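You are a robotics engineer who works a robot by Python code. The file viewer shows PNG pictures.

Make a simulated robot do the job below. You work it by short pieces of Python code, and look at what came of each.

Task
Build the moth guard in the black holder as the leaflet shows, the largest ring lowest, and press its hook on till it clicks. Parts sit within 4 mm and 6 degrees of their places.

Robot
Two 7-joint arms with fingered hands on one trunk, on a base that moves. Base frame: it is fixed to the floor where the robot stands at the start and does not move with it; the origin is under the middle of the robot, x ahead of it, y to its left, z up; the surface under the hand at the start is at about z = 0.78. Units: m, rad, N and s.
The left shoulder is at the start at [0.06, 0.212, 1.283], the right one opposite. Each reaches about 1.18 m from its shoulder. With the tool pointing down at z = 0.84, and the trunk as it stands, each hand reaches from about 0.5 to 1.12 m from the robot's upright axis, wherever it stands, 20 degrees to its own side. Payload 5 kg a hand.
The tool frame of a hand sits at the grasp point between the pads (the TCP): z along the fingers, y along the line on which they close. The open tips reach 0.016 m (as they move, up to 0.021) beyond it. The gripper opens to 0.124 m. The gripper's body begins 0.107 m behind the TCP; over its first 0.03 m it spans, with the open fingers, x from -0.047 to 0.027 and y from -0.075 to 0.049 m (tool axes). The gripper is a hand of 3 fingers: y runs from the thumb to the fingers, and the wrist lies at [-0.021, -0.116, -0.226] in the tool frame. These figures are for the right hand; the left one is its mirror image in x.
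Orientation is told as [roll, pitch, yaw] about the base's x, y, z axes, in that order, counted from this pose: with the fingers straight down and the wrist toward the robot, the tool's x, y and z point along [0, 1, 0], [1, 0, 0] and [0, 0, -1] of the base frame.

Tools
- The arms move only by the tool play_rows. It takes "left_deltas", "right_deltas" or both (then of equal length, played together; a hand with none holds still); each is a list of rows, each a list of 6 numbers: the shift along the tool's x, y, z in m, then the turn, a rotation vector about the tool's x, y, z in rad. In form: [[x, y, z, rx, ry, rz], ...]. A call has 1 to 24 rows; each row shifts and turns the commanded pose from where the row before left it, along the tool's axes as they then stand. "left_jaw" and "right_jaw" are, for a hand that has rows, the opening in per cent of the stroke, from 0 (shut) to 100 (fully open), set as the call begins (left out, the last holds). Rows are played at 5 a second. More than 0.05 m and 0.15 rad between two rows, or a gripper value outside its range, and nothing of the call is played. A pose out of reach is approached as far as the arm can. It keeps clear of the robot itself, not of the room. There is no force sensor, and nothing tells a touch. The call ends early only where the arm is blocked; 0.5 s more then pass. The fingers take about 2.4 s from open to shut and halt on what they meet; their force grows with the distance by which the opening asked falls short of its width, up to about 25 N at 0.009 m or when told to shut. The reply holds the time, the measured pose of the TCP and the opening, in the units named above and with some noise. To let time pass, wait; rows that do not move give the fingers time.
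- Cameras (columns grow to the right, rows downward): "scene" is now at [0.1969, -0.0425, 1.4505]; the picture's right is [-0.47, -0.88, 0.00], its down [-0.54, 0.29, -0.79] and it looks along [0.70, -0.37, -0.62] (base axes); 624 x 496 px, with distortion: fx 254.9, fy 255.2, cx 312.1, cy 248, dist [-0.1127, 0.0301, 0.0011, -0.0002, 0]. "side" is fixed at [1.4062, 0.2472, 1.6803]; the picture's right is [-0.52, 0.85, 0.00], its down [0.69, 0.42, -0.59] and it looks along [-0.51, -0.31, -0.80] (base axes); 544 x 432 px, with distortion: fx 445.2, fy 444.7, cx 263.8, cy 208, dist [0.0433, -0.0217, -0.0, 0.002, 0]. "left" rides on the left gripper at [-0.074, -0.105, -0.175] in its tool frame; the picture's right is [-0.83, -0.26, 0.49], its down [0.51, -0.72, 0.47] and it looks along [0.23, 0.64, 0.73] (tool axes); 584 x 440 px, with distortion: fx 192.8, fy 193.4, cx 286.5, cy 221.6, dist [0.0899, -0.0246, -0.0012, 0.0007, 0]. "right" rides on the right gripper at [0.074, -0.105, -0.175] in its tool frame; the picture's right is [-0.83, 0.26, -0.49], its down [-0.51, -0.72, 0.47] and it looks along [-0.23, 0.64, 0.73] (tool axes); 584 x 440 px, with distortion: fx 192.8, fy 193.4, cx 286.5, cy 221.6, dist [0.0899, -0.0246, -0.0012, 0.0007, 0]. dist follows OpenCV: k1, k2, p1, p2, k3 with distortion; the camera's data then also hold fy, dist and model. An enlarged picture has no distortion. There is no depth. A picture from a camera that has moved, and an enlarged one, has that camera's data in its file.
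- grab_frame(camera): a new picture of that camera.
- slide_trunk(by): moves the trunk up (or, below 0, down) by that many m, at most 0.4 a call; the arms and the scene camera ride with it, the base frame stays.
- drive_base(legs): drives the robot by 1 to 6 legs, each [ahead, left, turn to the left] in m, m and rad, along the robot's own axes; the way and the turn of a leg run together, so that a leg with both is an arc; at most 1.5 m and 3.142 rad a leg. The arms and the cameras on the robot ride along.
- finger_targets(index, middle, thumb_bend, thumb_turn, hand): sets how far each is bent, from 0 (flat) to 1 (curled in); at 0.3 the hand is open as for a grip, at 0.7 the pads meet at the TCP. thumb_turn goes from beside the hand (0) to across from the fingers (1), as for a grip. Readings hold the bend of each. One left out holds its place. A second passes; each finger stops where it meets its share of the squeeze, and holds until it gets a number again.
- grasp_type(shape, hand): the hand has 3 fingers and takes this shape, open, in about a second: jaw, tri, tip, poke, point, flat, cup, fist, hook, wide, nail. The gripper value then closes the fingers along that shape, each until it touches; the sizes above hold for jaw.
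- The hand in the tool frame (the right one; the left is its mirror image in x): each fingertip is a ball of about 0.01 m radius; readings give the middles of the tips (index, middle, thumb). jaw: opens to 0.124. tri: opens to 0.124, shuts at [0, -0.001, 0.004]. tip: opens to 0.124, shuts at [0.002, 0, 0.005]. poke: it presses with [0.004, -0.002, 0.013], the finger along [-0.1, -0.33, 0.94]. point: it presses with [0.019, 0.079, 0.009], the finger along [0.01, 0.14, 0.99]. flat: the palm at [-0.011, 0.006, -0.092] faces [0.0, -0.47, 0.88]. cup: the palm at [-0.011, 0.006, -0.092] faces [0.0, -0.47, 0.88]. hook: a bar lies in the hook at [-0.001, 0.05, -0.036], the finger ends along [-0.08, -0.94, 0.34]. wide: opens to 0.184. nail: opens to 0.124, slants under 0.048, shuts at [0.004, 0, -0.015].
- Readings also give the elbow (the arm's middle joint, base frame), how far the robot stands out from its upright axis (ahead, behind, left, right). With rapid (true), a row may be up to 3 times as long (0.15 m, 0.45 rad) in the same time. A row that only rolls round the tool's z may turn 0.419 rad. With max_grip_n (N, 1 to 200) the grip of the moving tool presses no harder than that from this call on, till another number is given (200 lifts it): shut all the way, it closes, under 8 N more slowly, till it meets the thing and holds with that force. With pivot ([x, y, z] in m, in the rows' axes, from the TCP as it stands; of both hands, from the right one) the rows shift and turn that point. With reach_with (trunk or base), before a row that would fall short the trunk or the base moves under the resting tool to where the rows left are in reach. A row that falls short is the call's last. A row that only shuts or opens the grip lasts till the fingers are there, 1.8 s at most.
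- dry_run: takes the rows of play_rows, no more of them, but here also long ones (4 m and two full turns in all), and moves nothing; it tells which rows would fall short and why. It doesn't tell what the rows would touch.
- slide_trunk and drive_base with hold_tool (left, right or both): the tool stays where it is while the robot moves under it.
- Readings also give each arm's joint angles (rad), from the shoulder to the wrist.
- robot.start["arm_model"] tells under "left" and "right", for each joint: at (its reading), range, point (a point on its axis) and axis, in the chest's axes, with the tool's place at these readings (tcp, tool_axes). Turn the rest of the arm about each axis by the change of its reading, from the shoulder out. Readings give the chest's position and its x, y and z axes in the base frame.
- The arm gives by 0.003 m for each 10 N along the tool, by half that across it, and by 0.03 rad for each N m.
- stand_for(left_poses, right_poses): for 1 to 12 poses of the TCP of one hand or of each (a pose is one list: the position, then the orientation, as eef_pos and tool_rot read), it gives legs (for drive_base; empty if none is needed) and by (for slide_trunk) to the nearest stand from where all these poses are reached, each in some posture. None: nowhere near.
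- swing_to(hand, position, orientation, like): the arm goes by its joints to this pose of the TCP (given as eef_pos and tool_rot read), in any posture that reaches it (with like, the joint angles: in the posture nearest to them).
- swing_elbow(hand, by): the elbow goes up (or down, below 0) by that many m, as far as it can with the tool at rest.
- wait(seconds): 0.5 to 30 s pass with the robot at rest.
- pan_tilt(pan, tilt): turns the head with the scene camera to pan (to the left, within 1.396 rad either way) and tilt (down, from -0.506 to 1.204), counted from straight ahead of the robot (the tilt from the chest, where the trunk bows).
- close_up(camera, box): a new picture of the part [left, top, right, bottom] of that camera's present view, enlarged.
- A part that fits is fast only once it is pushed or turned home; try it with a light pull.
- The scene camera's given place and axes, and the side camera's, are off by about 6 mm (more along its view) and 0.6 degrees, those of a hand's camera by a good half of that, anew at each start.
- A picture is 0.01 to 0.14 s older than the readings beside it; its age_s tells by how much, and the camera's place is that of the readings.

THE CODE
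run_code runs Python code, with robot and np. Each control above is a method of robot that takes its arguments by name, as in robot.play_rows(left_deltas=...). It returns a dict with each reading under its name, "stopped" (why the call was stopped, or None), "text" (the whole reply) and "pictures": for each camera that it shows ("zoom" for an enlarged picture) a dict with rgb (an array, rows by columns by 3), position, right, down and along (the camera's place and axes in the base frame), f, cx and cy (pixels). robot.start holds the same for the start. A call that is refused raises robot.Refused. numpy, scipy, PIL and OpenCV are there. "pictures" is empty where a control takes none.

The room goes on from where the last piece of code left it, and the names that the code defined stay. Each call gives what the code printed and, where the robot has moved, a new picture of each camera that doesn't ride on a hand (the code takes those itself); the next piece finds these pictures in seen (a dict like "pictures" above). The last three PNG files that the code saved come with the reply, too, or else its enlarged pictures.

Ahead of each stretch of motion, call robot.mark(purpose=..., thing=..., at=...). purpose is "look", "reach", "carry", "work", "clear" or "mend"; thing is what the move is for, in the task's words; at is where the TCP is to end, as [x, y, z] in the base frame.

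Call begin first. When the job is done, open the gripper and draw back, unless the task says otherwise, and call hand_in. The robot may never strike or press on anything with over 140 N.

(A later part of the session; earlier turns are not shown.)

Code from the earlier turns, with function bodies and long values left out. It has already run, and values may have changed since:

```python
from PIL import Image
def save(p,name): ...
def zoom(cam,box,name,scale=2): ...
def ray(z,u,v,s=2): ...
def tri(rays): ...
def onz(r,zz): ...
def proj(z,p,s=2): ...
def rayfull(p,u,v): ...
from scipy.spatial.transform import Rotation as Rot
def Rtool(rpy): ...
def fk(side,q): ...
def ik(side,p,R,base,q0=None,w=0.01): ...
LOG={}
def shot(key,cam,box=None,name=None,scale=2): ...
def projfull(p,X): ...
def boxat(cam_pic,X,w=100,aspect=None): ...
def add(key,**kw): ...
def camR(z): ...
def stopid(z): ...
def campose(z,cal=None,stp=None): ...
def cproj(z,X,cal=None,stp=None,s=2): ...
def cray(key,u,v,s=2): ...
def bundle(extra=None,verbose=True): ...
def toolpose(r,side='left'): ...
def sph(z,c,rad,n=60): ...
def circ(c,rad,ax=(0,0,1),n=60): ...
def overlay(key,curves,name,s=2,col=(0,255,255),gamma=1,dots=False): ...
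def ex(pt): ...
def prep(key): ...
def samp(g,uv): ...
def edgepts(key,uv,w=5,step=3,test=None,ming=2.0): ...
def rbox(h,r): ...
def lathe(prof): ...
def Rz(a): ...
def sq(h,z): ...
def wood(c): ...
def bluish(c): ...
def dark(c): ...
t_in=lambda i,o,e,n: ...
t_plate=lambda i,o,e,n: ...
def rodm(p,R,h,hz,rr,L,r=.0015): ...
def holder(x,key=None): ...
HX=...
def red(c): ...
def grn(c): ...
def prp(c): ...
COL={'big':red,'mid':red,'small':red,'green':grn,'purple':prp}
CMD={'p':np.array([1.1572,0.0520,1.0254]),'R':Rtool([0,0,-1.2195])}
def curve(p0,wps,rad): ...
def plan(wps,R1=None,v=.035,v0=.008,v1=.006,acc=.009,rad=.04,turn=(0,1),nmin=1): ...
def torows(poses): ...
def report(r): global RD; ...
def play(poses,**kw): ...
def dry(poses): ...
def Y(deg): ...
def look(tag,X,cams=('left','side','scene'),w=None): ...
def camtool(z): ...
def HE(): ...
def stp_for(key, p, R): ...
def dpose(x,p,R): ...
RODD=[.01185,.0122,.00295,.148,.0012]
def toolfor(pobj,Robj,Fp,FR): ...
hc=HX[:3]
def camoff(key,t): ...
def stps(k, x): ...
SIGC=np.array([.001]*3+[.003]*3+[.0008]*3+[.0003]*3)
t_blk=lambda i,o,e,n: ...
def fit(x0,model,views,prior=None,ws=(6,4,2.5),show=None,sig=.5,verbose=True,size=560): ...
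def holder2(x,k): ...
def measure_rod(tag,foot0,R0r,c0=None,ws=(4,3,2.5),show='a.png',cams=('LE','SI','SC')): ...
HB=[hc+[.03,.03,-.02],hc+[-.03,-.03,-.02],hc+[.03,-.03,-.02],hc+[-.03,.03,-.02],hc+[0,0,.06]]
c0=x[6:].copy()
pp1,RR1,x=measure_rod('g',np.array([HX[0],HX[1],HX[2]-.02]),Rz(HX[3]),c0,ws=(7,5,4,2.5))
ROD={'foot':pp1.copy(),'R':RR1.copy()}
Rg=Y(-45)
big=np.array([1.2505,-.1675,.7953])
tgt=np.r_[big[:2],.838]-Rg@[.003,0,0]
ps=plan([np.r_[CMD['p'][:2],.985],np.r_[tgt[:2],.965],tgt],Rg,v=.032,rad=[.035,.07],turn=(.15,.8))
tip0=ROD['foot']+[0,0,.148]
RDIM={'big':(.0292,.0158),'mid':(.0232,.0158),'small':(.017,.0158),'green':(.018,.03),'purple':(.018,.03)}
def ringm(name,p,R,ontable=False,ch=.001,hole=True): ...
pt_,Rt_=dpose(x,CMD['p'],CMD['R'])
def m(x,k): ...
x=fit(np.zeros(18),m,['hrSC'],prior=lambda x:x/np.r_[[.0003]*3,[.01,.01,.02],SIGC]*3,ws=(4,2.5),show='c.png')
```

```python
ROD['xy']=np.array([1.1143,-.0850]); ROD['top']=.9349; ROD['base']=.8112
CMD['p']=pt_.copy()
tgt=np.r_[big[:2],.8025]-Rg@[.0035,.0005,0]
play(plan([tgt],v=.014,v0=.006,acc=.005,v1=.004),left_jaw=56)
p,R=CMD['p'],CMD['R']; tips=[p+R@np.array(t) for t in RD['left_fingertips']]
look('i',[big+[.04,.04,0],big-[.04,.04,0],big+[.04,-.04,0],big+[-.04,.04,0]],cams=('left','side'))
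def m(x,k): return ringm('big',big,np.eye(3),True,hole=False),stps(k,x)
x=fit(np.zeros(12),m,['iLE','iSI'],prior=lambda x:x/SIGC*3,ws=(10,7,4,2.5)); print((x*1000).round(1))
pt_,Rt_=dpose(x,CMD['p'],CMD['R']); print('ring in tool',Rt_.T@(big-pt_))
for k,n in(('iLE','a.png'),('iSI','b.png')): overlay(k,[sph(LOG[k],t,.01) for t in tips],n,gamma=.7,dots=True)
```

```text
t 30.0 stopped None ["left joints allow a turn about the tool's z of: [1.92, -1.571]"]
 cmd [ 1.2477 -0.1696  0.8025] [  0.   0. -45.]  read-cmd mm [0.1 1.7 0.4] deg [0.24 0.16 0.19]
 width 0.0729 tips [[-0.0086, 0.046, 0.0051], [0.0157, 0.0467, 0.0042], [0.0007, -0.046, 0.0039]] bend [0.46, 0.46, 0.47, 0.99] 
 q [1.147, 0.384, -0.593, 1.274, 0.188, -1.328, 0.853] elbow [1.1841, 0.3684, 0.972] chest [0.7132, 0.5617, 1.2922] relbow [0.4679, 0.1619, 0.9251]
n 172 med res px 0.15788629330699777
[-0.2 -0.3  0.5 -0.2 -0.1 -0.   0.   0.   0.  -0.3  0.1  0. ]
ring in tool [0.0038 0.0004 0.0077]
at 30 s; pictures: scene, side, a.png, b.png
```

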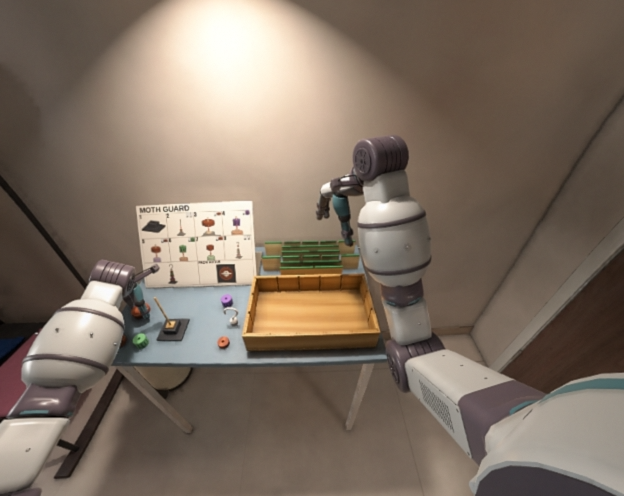

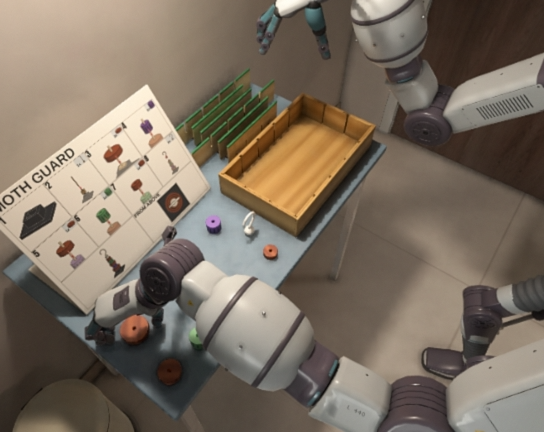

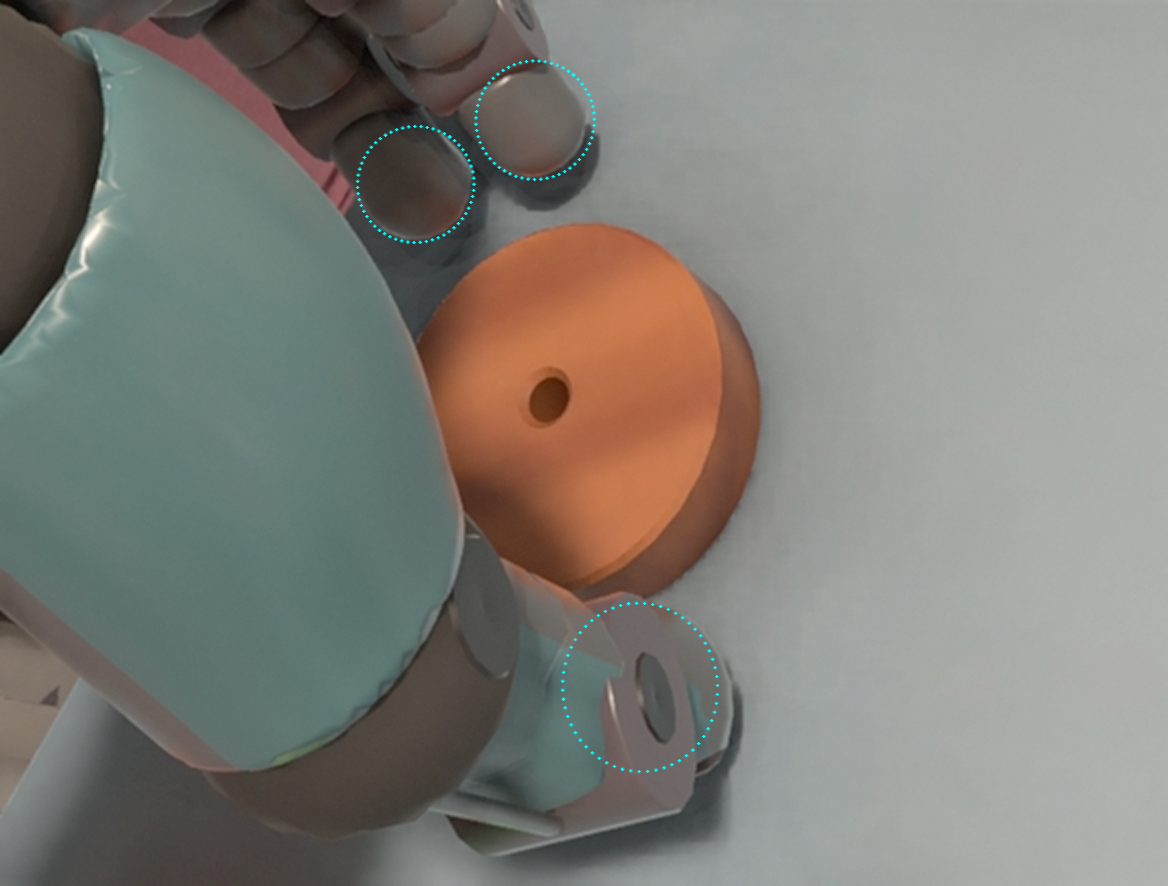

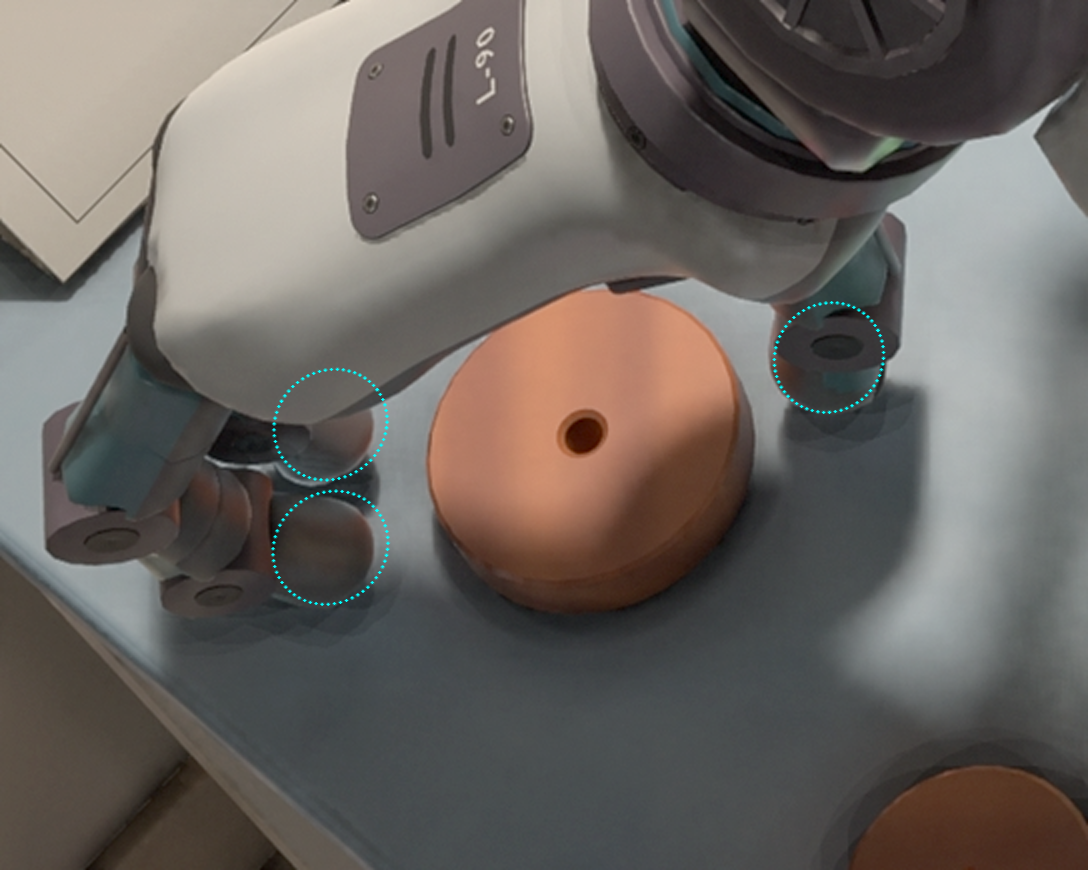

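```python
CMD['p']=pt_.copy()
play(plan([np.r_[CMD['p'][:2],.7958]],v=.004,v0=.004,v1=.003))
play([(CMD['p'].copy(),CMD['R'].copy())]*2,left_jaw=0,max_grip_n=7.5)
look('j',[big+[.04,.04,0],big-[.04,.04,0],big+[.04,-.04,0],big+[-.04,.04,0]],cams=('left','side'))
def measure_ring(name,tag,p0,R0r,cams=('LE','SI'),ws=(12,8,4,2.5),show='a.png',ontable=False,c0=None,extra=None,sigc=None):
    sigc=SIGC if sigc is None else sigc
    def m(x,k):
        pp,RR=dpose(np.r_[x[:5],0],p0,R0r); mm=ringm(name,pp,RR,ontable,hole=False)
        if extra: mm.update(extra(k))
        return mm,stps(k,x[5:])
    x0=np.zeros(17)
    if c0 is not None: x0[5:]=c0
    x=fit(x0,m,[tag+c for c in cams],prior=lambda x:x/np.r_[[.005]*3,[.1,.1],sigc]*3,ws=ws,show=show)
    pp,RR=dpose(np.r_[x[:5],0],p0,R0r); pt_,Rt_=dpose(x[5:],CMD['p'],CMD['R'])
    print('cams',(x[5:]*1000).round(1)); print(name,'top',pp,'axis deg',np.degrees(RR[:2,2]).round(2),'in tool',Rt_.T@(pp-pt_),Rt_.T@RR[:,2])
    return pp,RR,x
pp,RR,x=measure_ring('big','j',big,np.eye(3),ontable=True,sigc=SIGC*.4)
overlay('jSI',[],'b.png',gamma=.7);
```

```text
t 30.8 stopped None ["left joints allow a turn about the tool's z of: [1.92, -1.396]"]
 cmd [ 1.2475 -0.1699  0.7958] [  0.   0. -45.]  read-cmd mm [0.3 1.3 0.5] deg [0.16 0.08 0.19]
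 width 0.0688 tips [[-0.0074, 0.0438, 0.0051], [0.0148, 0.044, 0.0054], [-0.0001, -0.0446, 0.0044]] bend [0.48, 0.48, 0.48, 1.0] 
 q [1.141, 0.38, -0.593, 1.265, 0.183, -1.316, 0.853] elbow [1.1799, 0.3674, 0.9697] chest [0.7131, 0.5619, 1.2923] relbow [0.4679, 0.1619, 0.9251]
t 31.9 stopped None ["left joints allow a turn about the tool's z of: [1.92, -1.396]"]
 cmd [ 1.2475 -0.1699  0.7958] [  0.   0. -45.]  read-cmd mm [0.6 1.2 0.7] deg [-0.16  0.08  0.25]
 width 0.0511 tips [[-0.0079, 0.0351, 0.0051], [0.0148, 0.0334, 0.0049], [-0.0017, -0.0379, 0.0046]] bend [0.53, 0.54, 0.53, 1.0] 
 q [1.14, 0.38, -0.593, 1.265, 0.182, -1.312, 0.855] elbow [1.1799, 0.3674, 0.9697] chest [0.713, 0.5622, 1.2923] relbow [0.4679, 0.1619, 0.9251]
n 106 med res px 0.1635576861796153
cams [ 0.1 -0.3  0.1 -0.  -0.  -0.   0.   0.   0.  -0.   0.  -0. ]
big top [ 1.2503 -0.1676  0.7937] axis deg [ 0.42 -0.16] in tool [0.0037 0.     0.0023] [ 0.0032  0.0072 -1.    ]
at 32 s; pictures: scene, side, a.png, b.png
```

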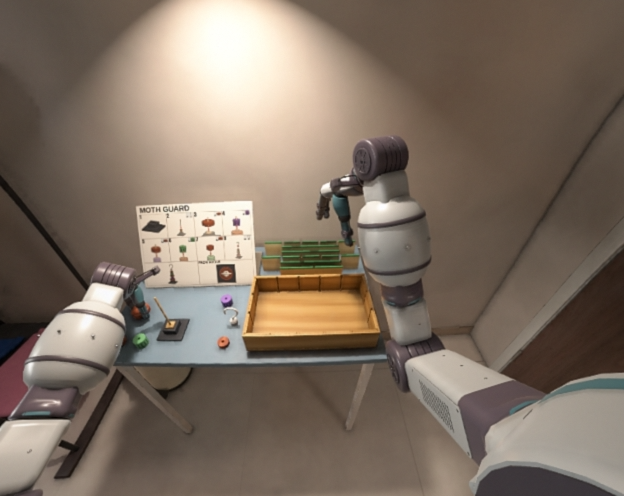

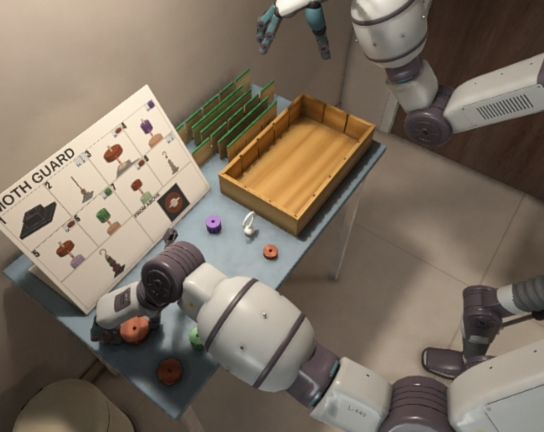

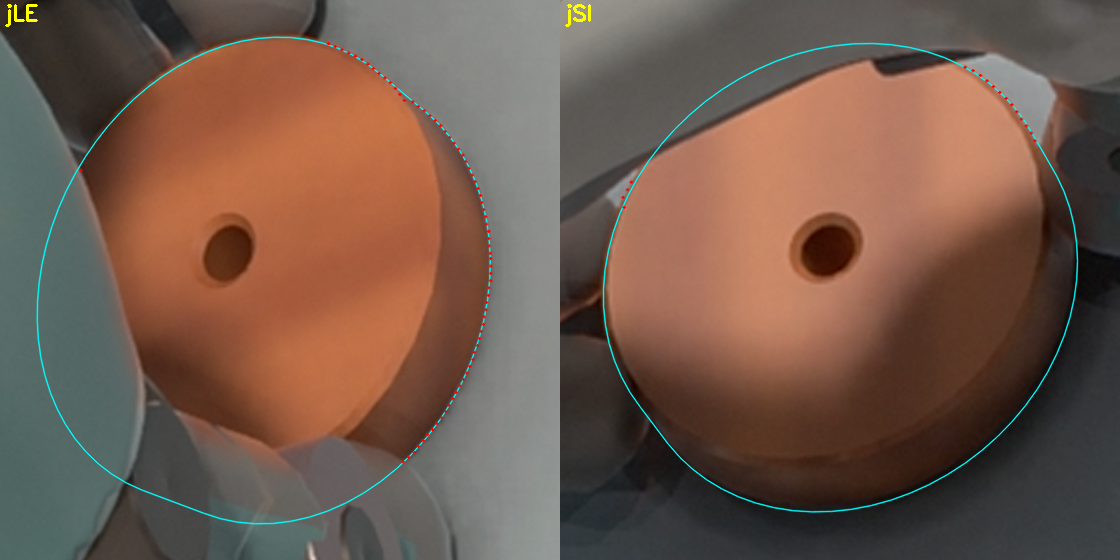

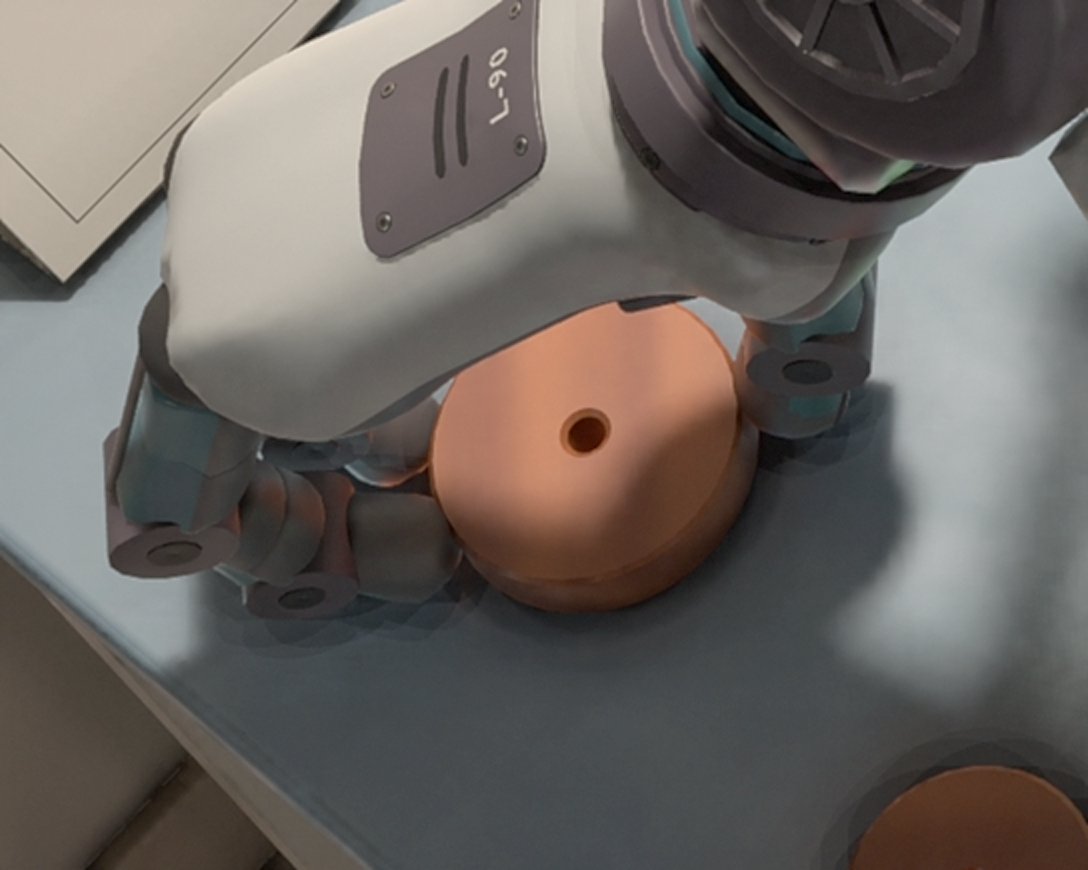

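```python
Gp=np.array([.0035,-.0005,.0007])   # ring's top centre in the tool frame
h=RDIM['big'][1]
tp=np.r_[ROD['xy'],ROD['top']+h+.005]-Rg@Gp
ps=plan([CMD['p']+[0,0,.18],np.r_[tp[:2],CMD['p'][2]+.18],tp],Rg,v=.03,v0=.005,acc=.007,v1=.003,rad=[.085,.02]); dry(ps)
robot.mark(purpose='carry',thing='largest ring onto the rod',at=[float(tp[0]),float(tp[1]),.842])
play(ps)
def ringm(name,p,R,ontable=False,ch=.001,hole=True,key=None):
    col=COL[name]; rad,h=RDIM[name]
    m={'sil':(lathe([(rad-ch,0),(rad,-ch),(rad,-h+ch),(rad-ch,-h)])@R.T+p,lambda i,o,e,n:col(i)&~col(o)&((o.mean(1)>70)|(not ontable)))}
    m['hole']=(lathe([(.0034,-.0012)])@R.T+p,lambda i,o,e,n:col(o)&(o.mean(1)>i.mean(1)+6))
    return m
def rodtop(k):
    mm=rodm(np.r_[ROD['xy'],ROD['top']-.148],ROD['R'],*RODD); mm['rod']=(mm['rod'][0],lambda i,o,e,n:wood(i)&~red(i)&~wood(o)&~red(o)&(np.linalg.norm(i-o,axis=1)>25))
    mm['blk']=(mm['blk'][0],lambda i,o,e,n:wood(i)&~red(i)&dark(o))
    mm.update(holder2(HX,k)); return mm
def lookover(tag,zc,w=None):
    c=np.r_[ROD['xy'],zc]
    look(tag,[c+[.03,.03,0],c-[.03,.03,0],c+[.03,-.03,0],c+[-.03,.03,0],hc+[.02,.02,0],hc+[-.03,.03,-.02],hc+[-.03,-.03,-.02]])
lookover('k',.956)
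for k,n in(('kLE','a.png'),('kSI','b.png'),('kSC','c.png')): overlay(k,[[np.r_[ROD['xy'],ROD['top']]],[CMD['p']+CMD['R']@Gp]],n,gamma=.7)
```

```text
15 rows; every row is in reach
left fingertips at the last pose, as now bent (base frame): [[1.132, -0.118, 0.95], [1.148, -0.101, 0.95], [1.085, -0.061, 0.951]]
t 35.4 stopped None ["left joints allow a turn about the tool's z of: [4.189, -0.349]"]
 cmd [ 1.1122 -0.0878  0.9564] [  0.   0. -45.]  read-cmd mm [ 2.1  0.3 -0.6] deg [0.16 0.16 0.19]
 width 0.0495 tips [[-0.0087, 0.0324, 0.0054], [0.0157, 0.0339, 0.0055], [-0.0012, -0.037, 0.0024]] bend [0.55, 0.55, 0.53, 1.0] 
 q [1.136, 0.394, -0.607, 1.792, 0.192, -1.819, 0.963] elbow [1.1833, 0.3729, 0.9678] chest [0.7125, 0.5631, 1.291] relbow [0.4711, 0.1579, 0.9224]
at 35 s; pictures: scene, side, a.png, b.png, c.png
```

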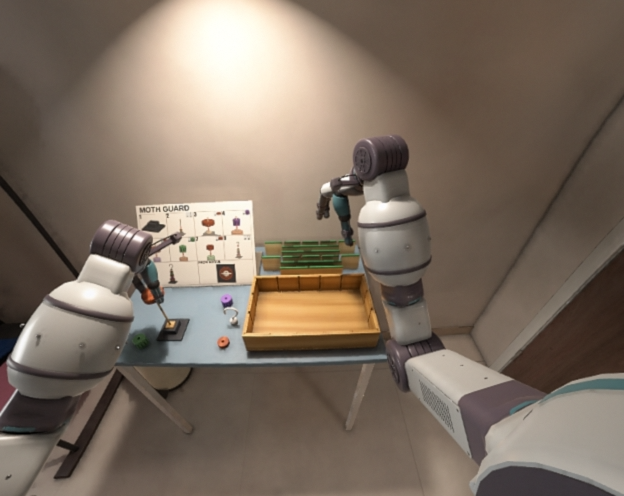

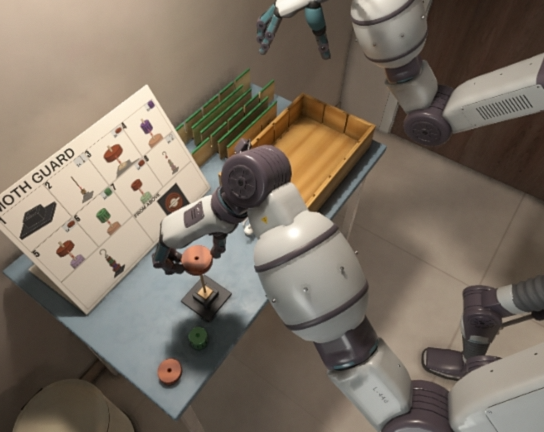

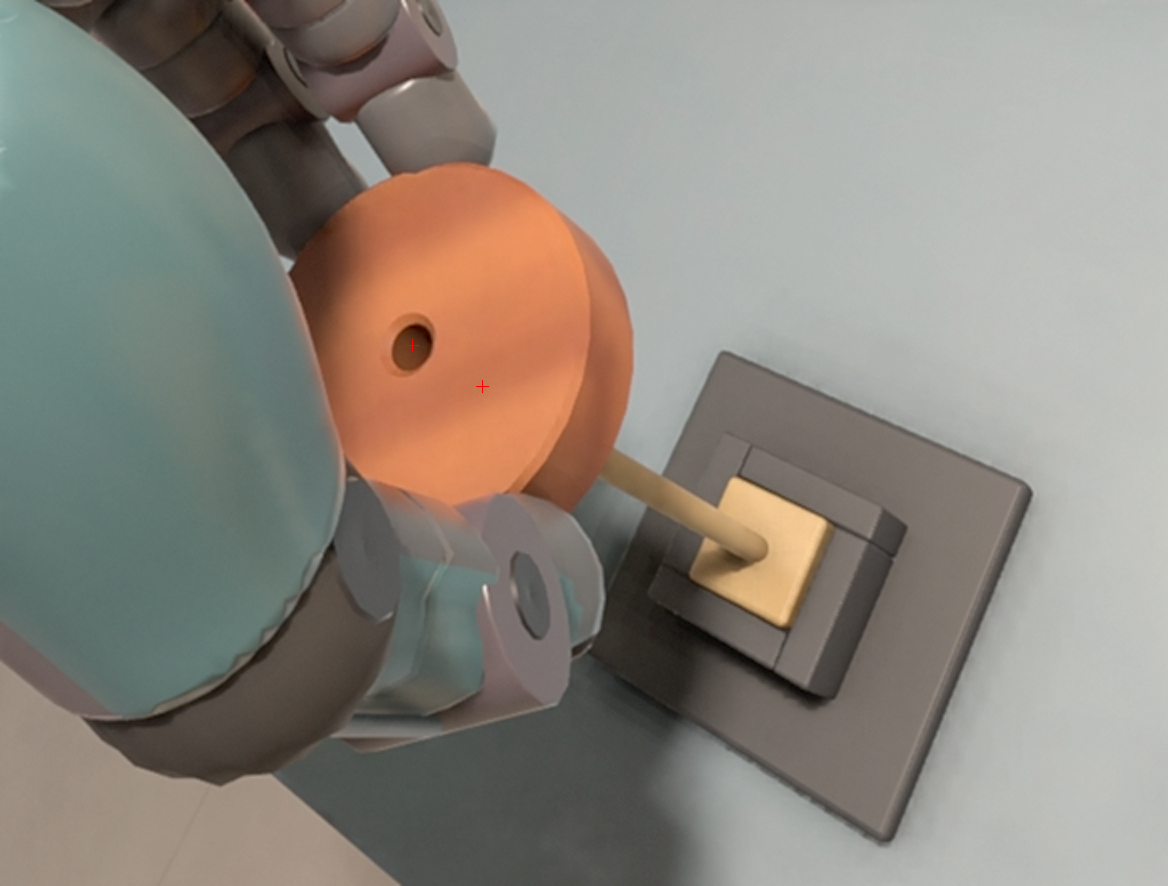

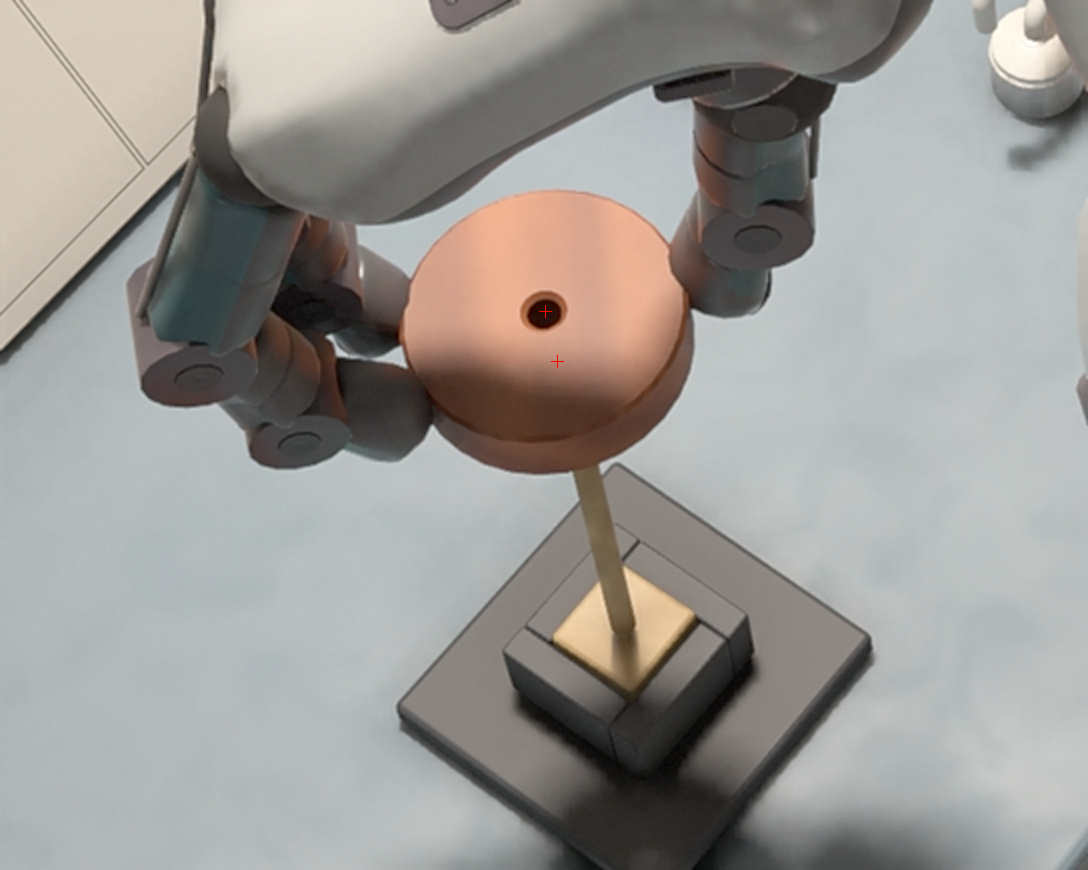

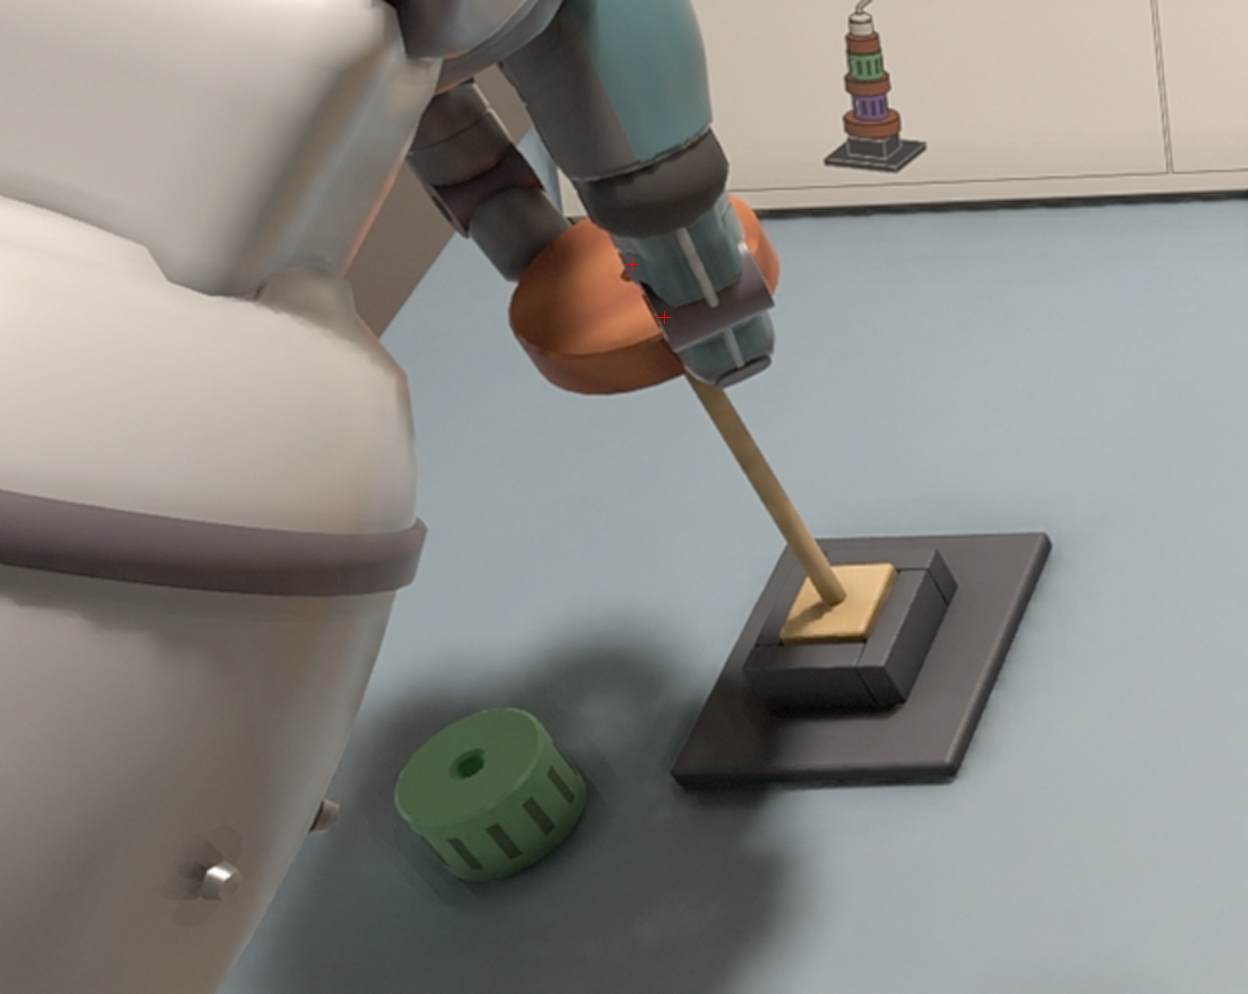

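```python
def over(name,tag,p0,R0r=np.eye(3),**kw):
    pp,RR,x=measure_ring(name,tag,p0,R0r,extra=rodtop,**kw)
    b=pp-RR[:,2]*RDIM[name][1]
    print('hole bottom - rod tip mm',((b-np.r_[ROD['xy'],ROD['top']])*1000).round(2))
    return pp,RR,x
pp,RR,x=over('big','k',CMD['p']+CMD['R']@Gp,cams=('LE','SI','SC'),ws=(8,6,4,2.5))
```

```text
n 949 med res px 0.23448565263701937
cams [-0.1 -0.9 -0.6  2.2 -2.3  2.9  0.2 -0.1  0.7  0.2  0.1 -0.1]
big top [ 1.1144 -0.0855  0.9549] axis deg [ 0.67 -0.75] in tool [ 0.0039 -0.0006  0.0009] [ 0.0021  0.0175 -0.9998]
hole bottom - rod tip mm [-0.11 -0.32  4.23]
at 35 s; pictures: a.png
```

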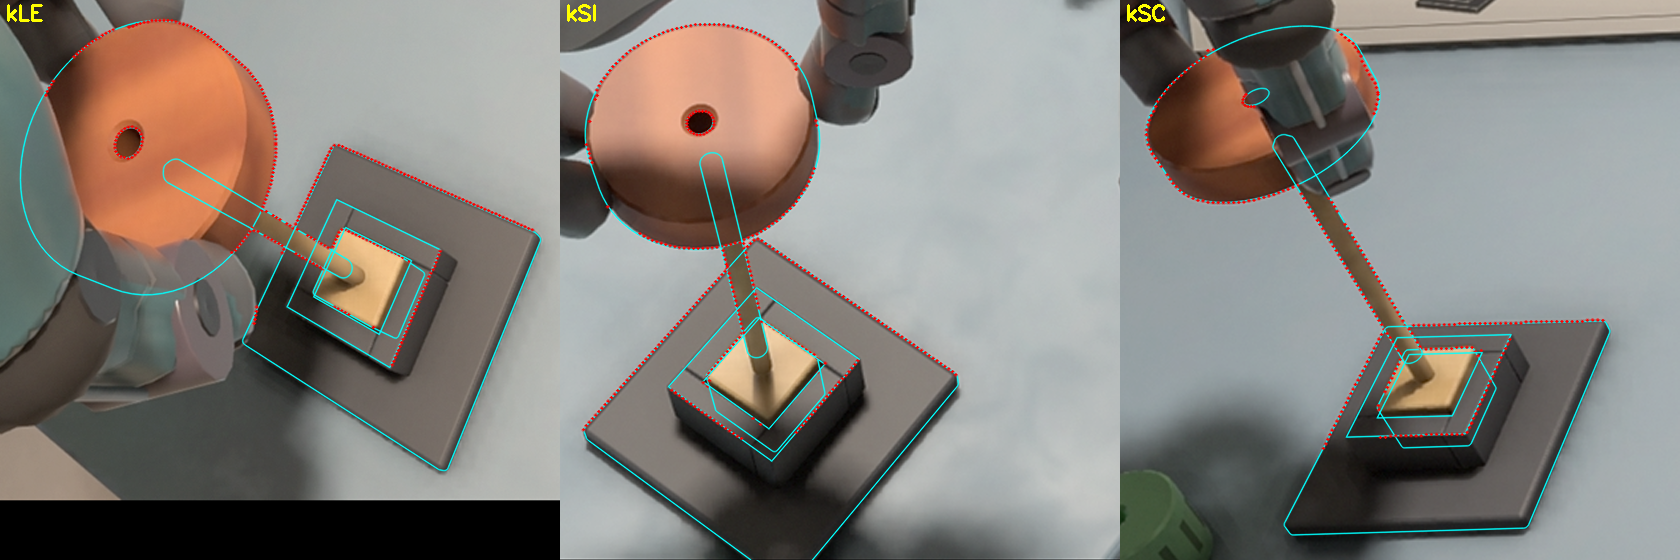

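```python
def level(RR):
    a=np.cross(RR[:,2],[0,0,1.]); return Rot.from_rotvec(a).as_matrix()
def thread_pose(name,pp,RR,zb,frac=1.):
    # tool pose that has the ring level with its hole's bottom at height zb on the rod's axis
    b=pp-RR[:,2]*RDIM[name][1]; Bp=CMD['R'].T@(b-CMD['p'])
    R1=Rot.from_rotvec(frac*np.cross(RR[:,2],[0,0,1.])).as_matrix()@CMD['R']
    return np.r_[ROD['xy'],zb]-R1@Bp,R1
p1,R1=thread_pose('big',pp,RR,ROD['top'],.8)
play([(p1+[0,0,d],R1) for d in(.002,.0003,-.002,-.005,-.009,-.014,-.019,-.022)])
lookover('l',.93)
pp,RR,x=over('big','l',np.r_[ROD['xy'],ROD['top']-.022+.0158],cams=('LE','SI','SC'),ws=(8,6,4,2.5))
overlay('lLE',[[np.r_[ROD['xy'],ROD['top']]]],'b.png',gamma=.7);
```

```text
t 37.5 stopped None ["left joints allow a turn about the tool's z of: [4.189, -0.349]"]
 cmd [ 1.1121 -0.0873  0.9302] [ -0.05  -0.8  -45.  ]  read-cmd mm [ 0.9 -0.2 -0.7] deg [0.15 0.17 0.14]
 width 0.0497 tips [[-0.0087, 0.0324, 0.0054], [0.0157, 0.0339, 0.0055], [-0.0002, -0.0376, 0.0028]] bend [0.55, 0.55, 0.53, 1.0] 
 q [1.1, 0.396, -0.618, 1.785, 0.164, -1.773, 0.977] elbow [1.183, 0.3849, 0.9561] chest [0.7126, 0.5631, 1.291] relbow [0.4711, 0.1579, 0.9224]
n 825 med res px 0.2476073362148128
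cams [-0.2 -1.1 -0.6  3.6  0.4 -3.   0.1 -0.2  0.6  0.1  0.1 -0. ]
big top [ 1.1144 -0.0848  0.929 ] axis deg [ 0.5  -0.21] in tool [ 0.0043 -0.0008  0.0006] [ 0.005   0.0199 -0.9998]
hole bottom - rod tip mm [ -0.02   0.28 -21.7 ]
at 37 s; pictures: scene, side, a.png, b.png
```

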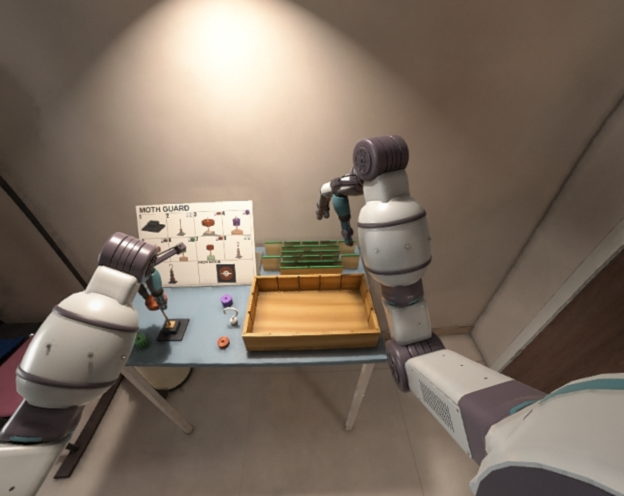

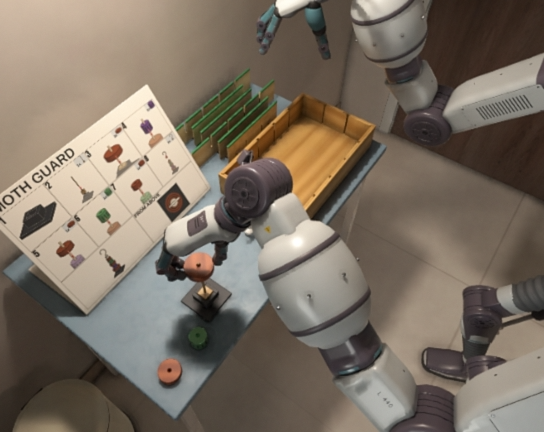

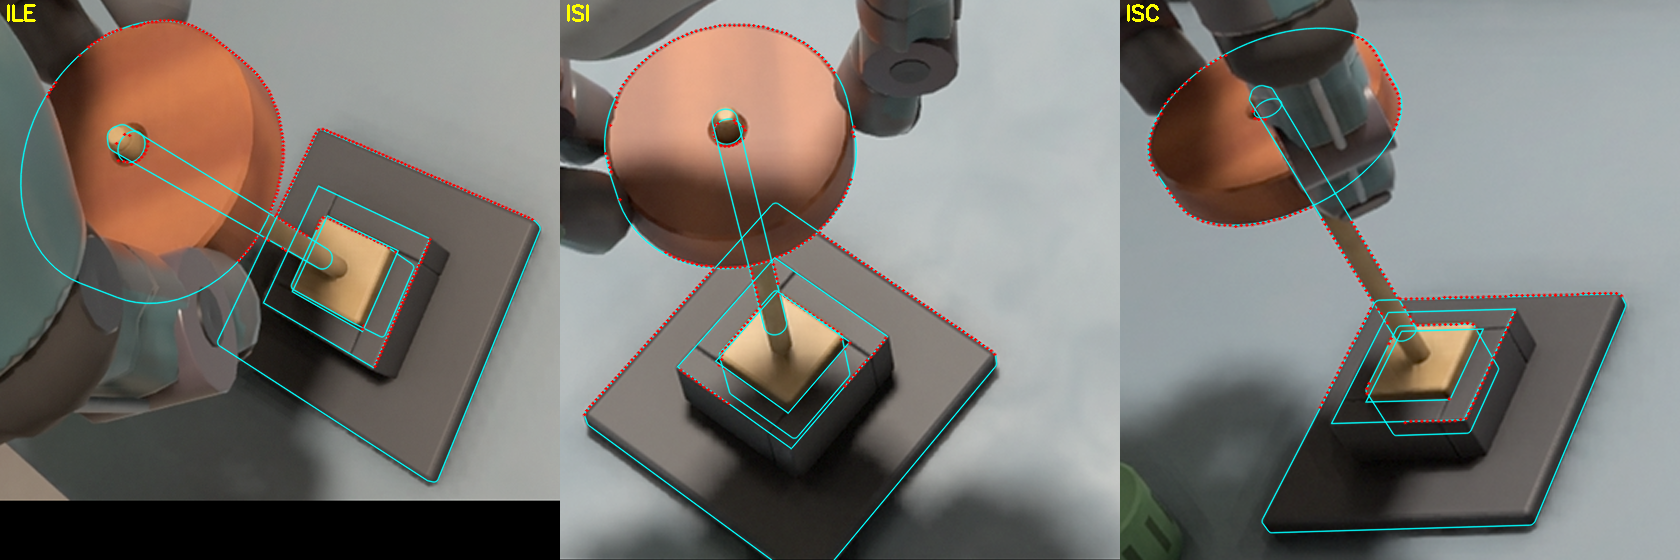

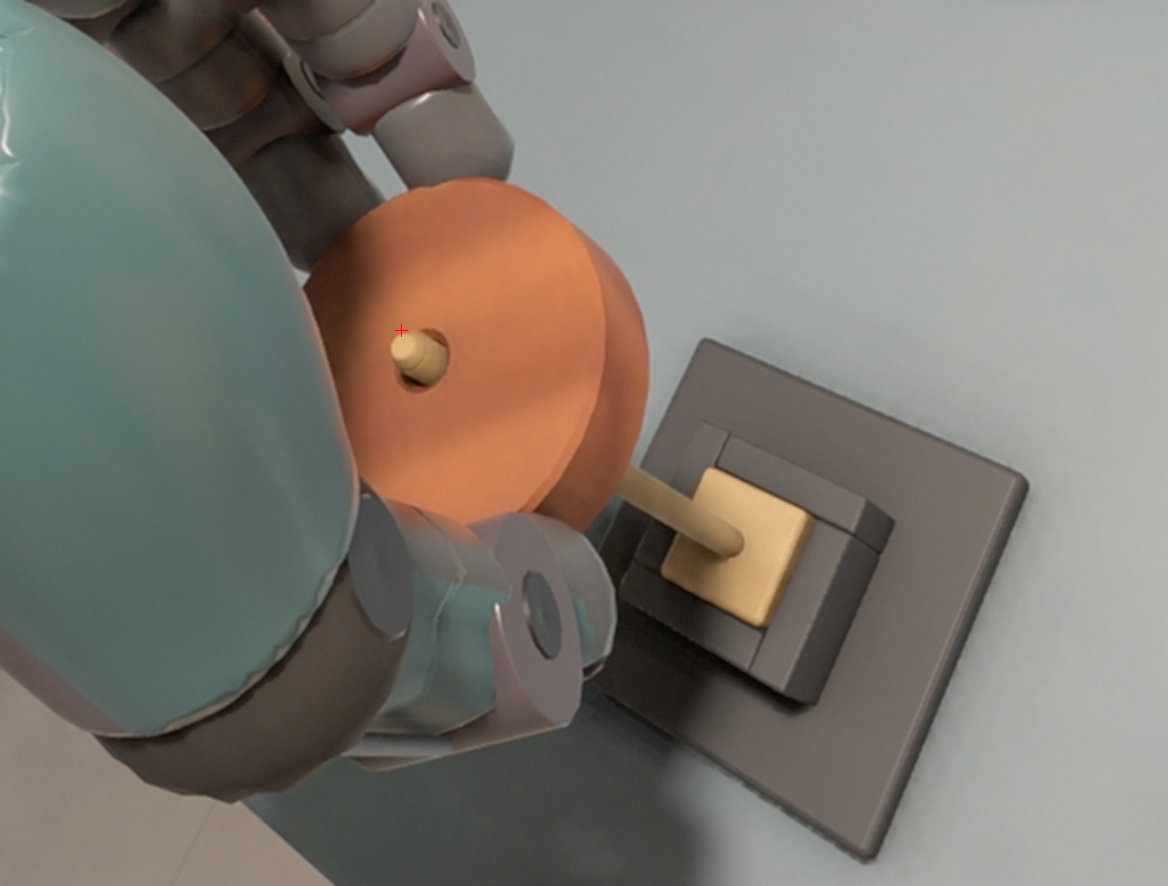

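```python
play(plan([CMD['p']+[0,0,-.083]],v=.013,v0=.005,acc=.004,v1=.003))
lookover('m',.85)
pp,RR,x=over('big','m',pp+[0,0,-.083],cams=('LE','SI','SC'),ws=(8,6,4,2.5))
overlay('mLE',[[np.r_[ROD['xy'],ROD['top']]]],'b.png',gamma=.7); overlay('mSC',[[np.r_[ROD['xy'],ROD['top']]]],'c.png',gamma=.7);
```

```text
t 39.5 stopped None ["left joints allow a turn about the tool's z of: [4.014, -0.698]"]
 cmd [ 1.1121 -0.0873  0.8472] [ -0.05  -0.8  -45.  ]  read-cmd mm [ 0.4  0.9 -1.3] deg [0.23 0.25 0.14]
 width 0.0497 tips [[-0.0087, 0.0324, 0.0054], [0.0157, 0.0339, 0.0055], [-0.0002, -0.0376, 0.0028]] bend [0.55, 0.55, 0.53, 1.0] 
 q [1.014, 0.401, -0.648, 1.719, 0.115, -1.634, 1.014] elbow [1.1717, 0.4149, 0.9318] chest [0.7126, 0.5632, 1.2914] relbow [0.4663, 0.1612, 0.9266]
n 416 med res px 0.3085230263882508
cams [ 1.2 -0.1  0.6  1.7 -0.6  1.1  0.5  0.1  0.6  0.1  0.4 -0.1]
big top [ 1.1158 -0.0839  0.8467] axis deg [ 0.02 -0.02] in tool [ 0.0042 -0.0007  0.0011] [ 0.0008  0.0137 -0.9999]
hole bottom - rod tip mm [   1.48    1.06 -103.96]
at 40 s; pictures: scene, side, a.png, b.png, c.png
```

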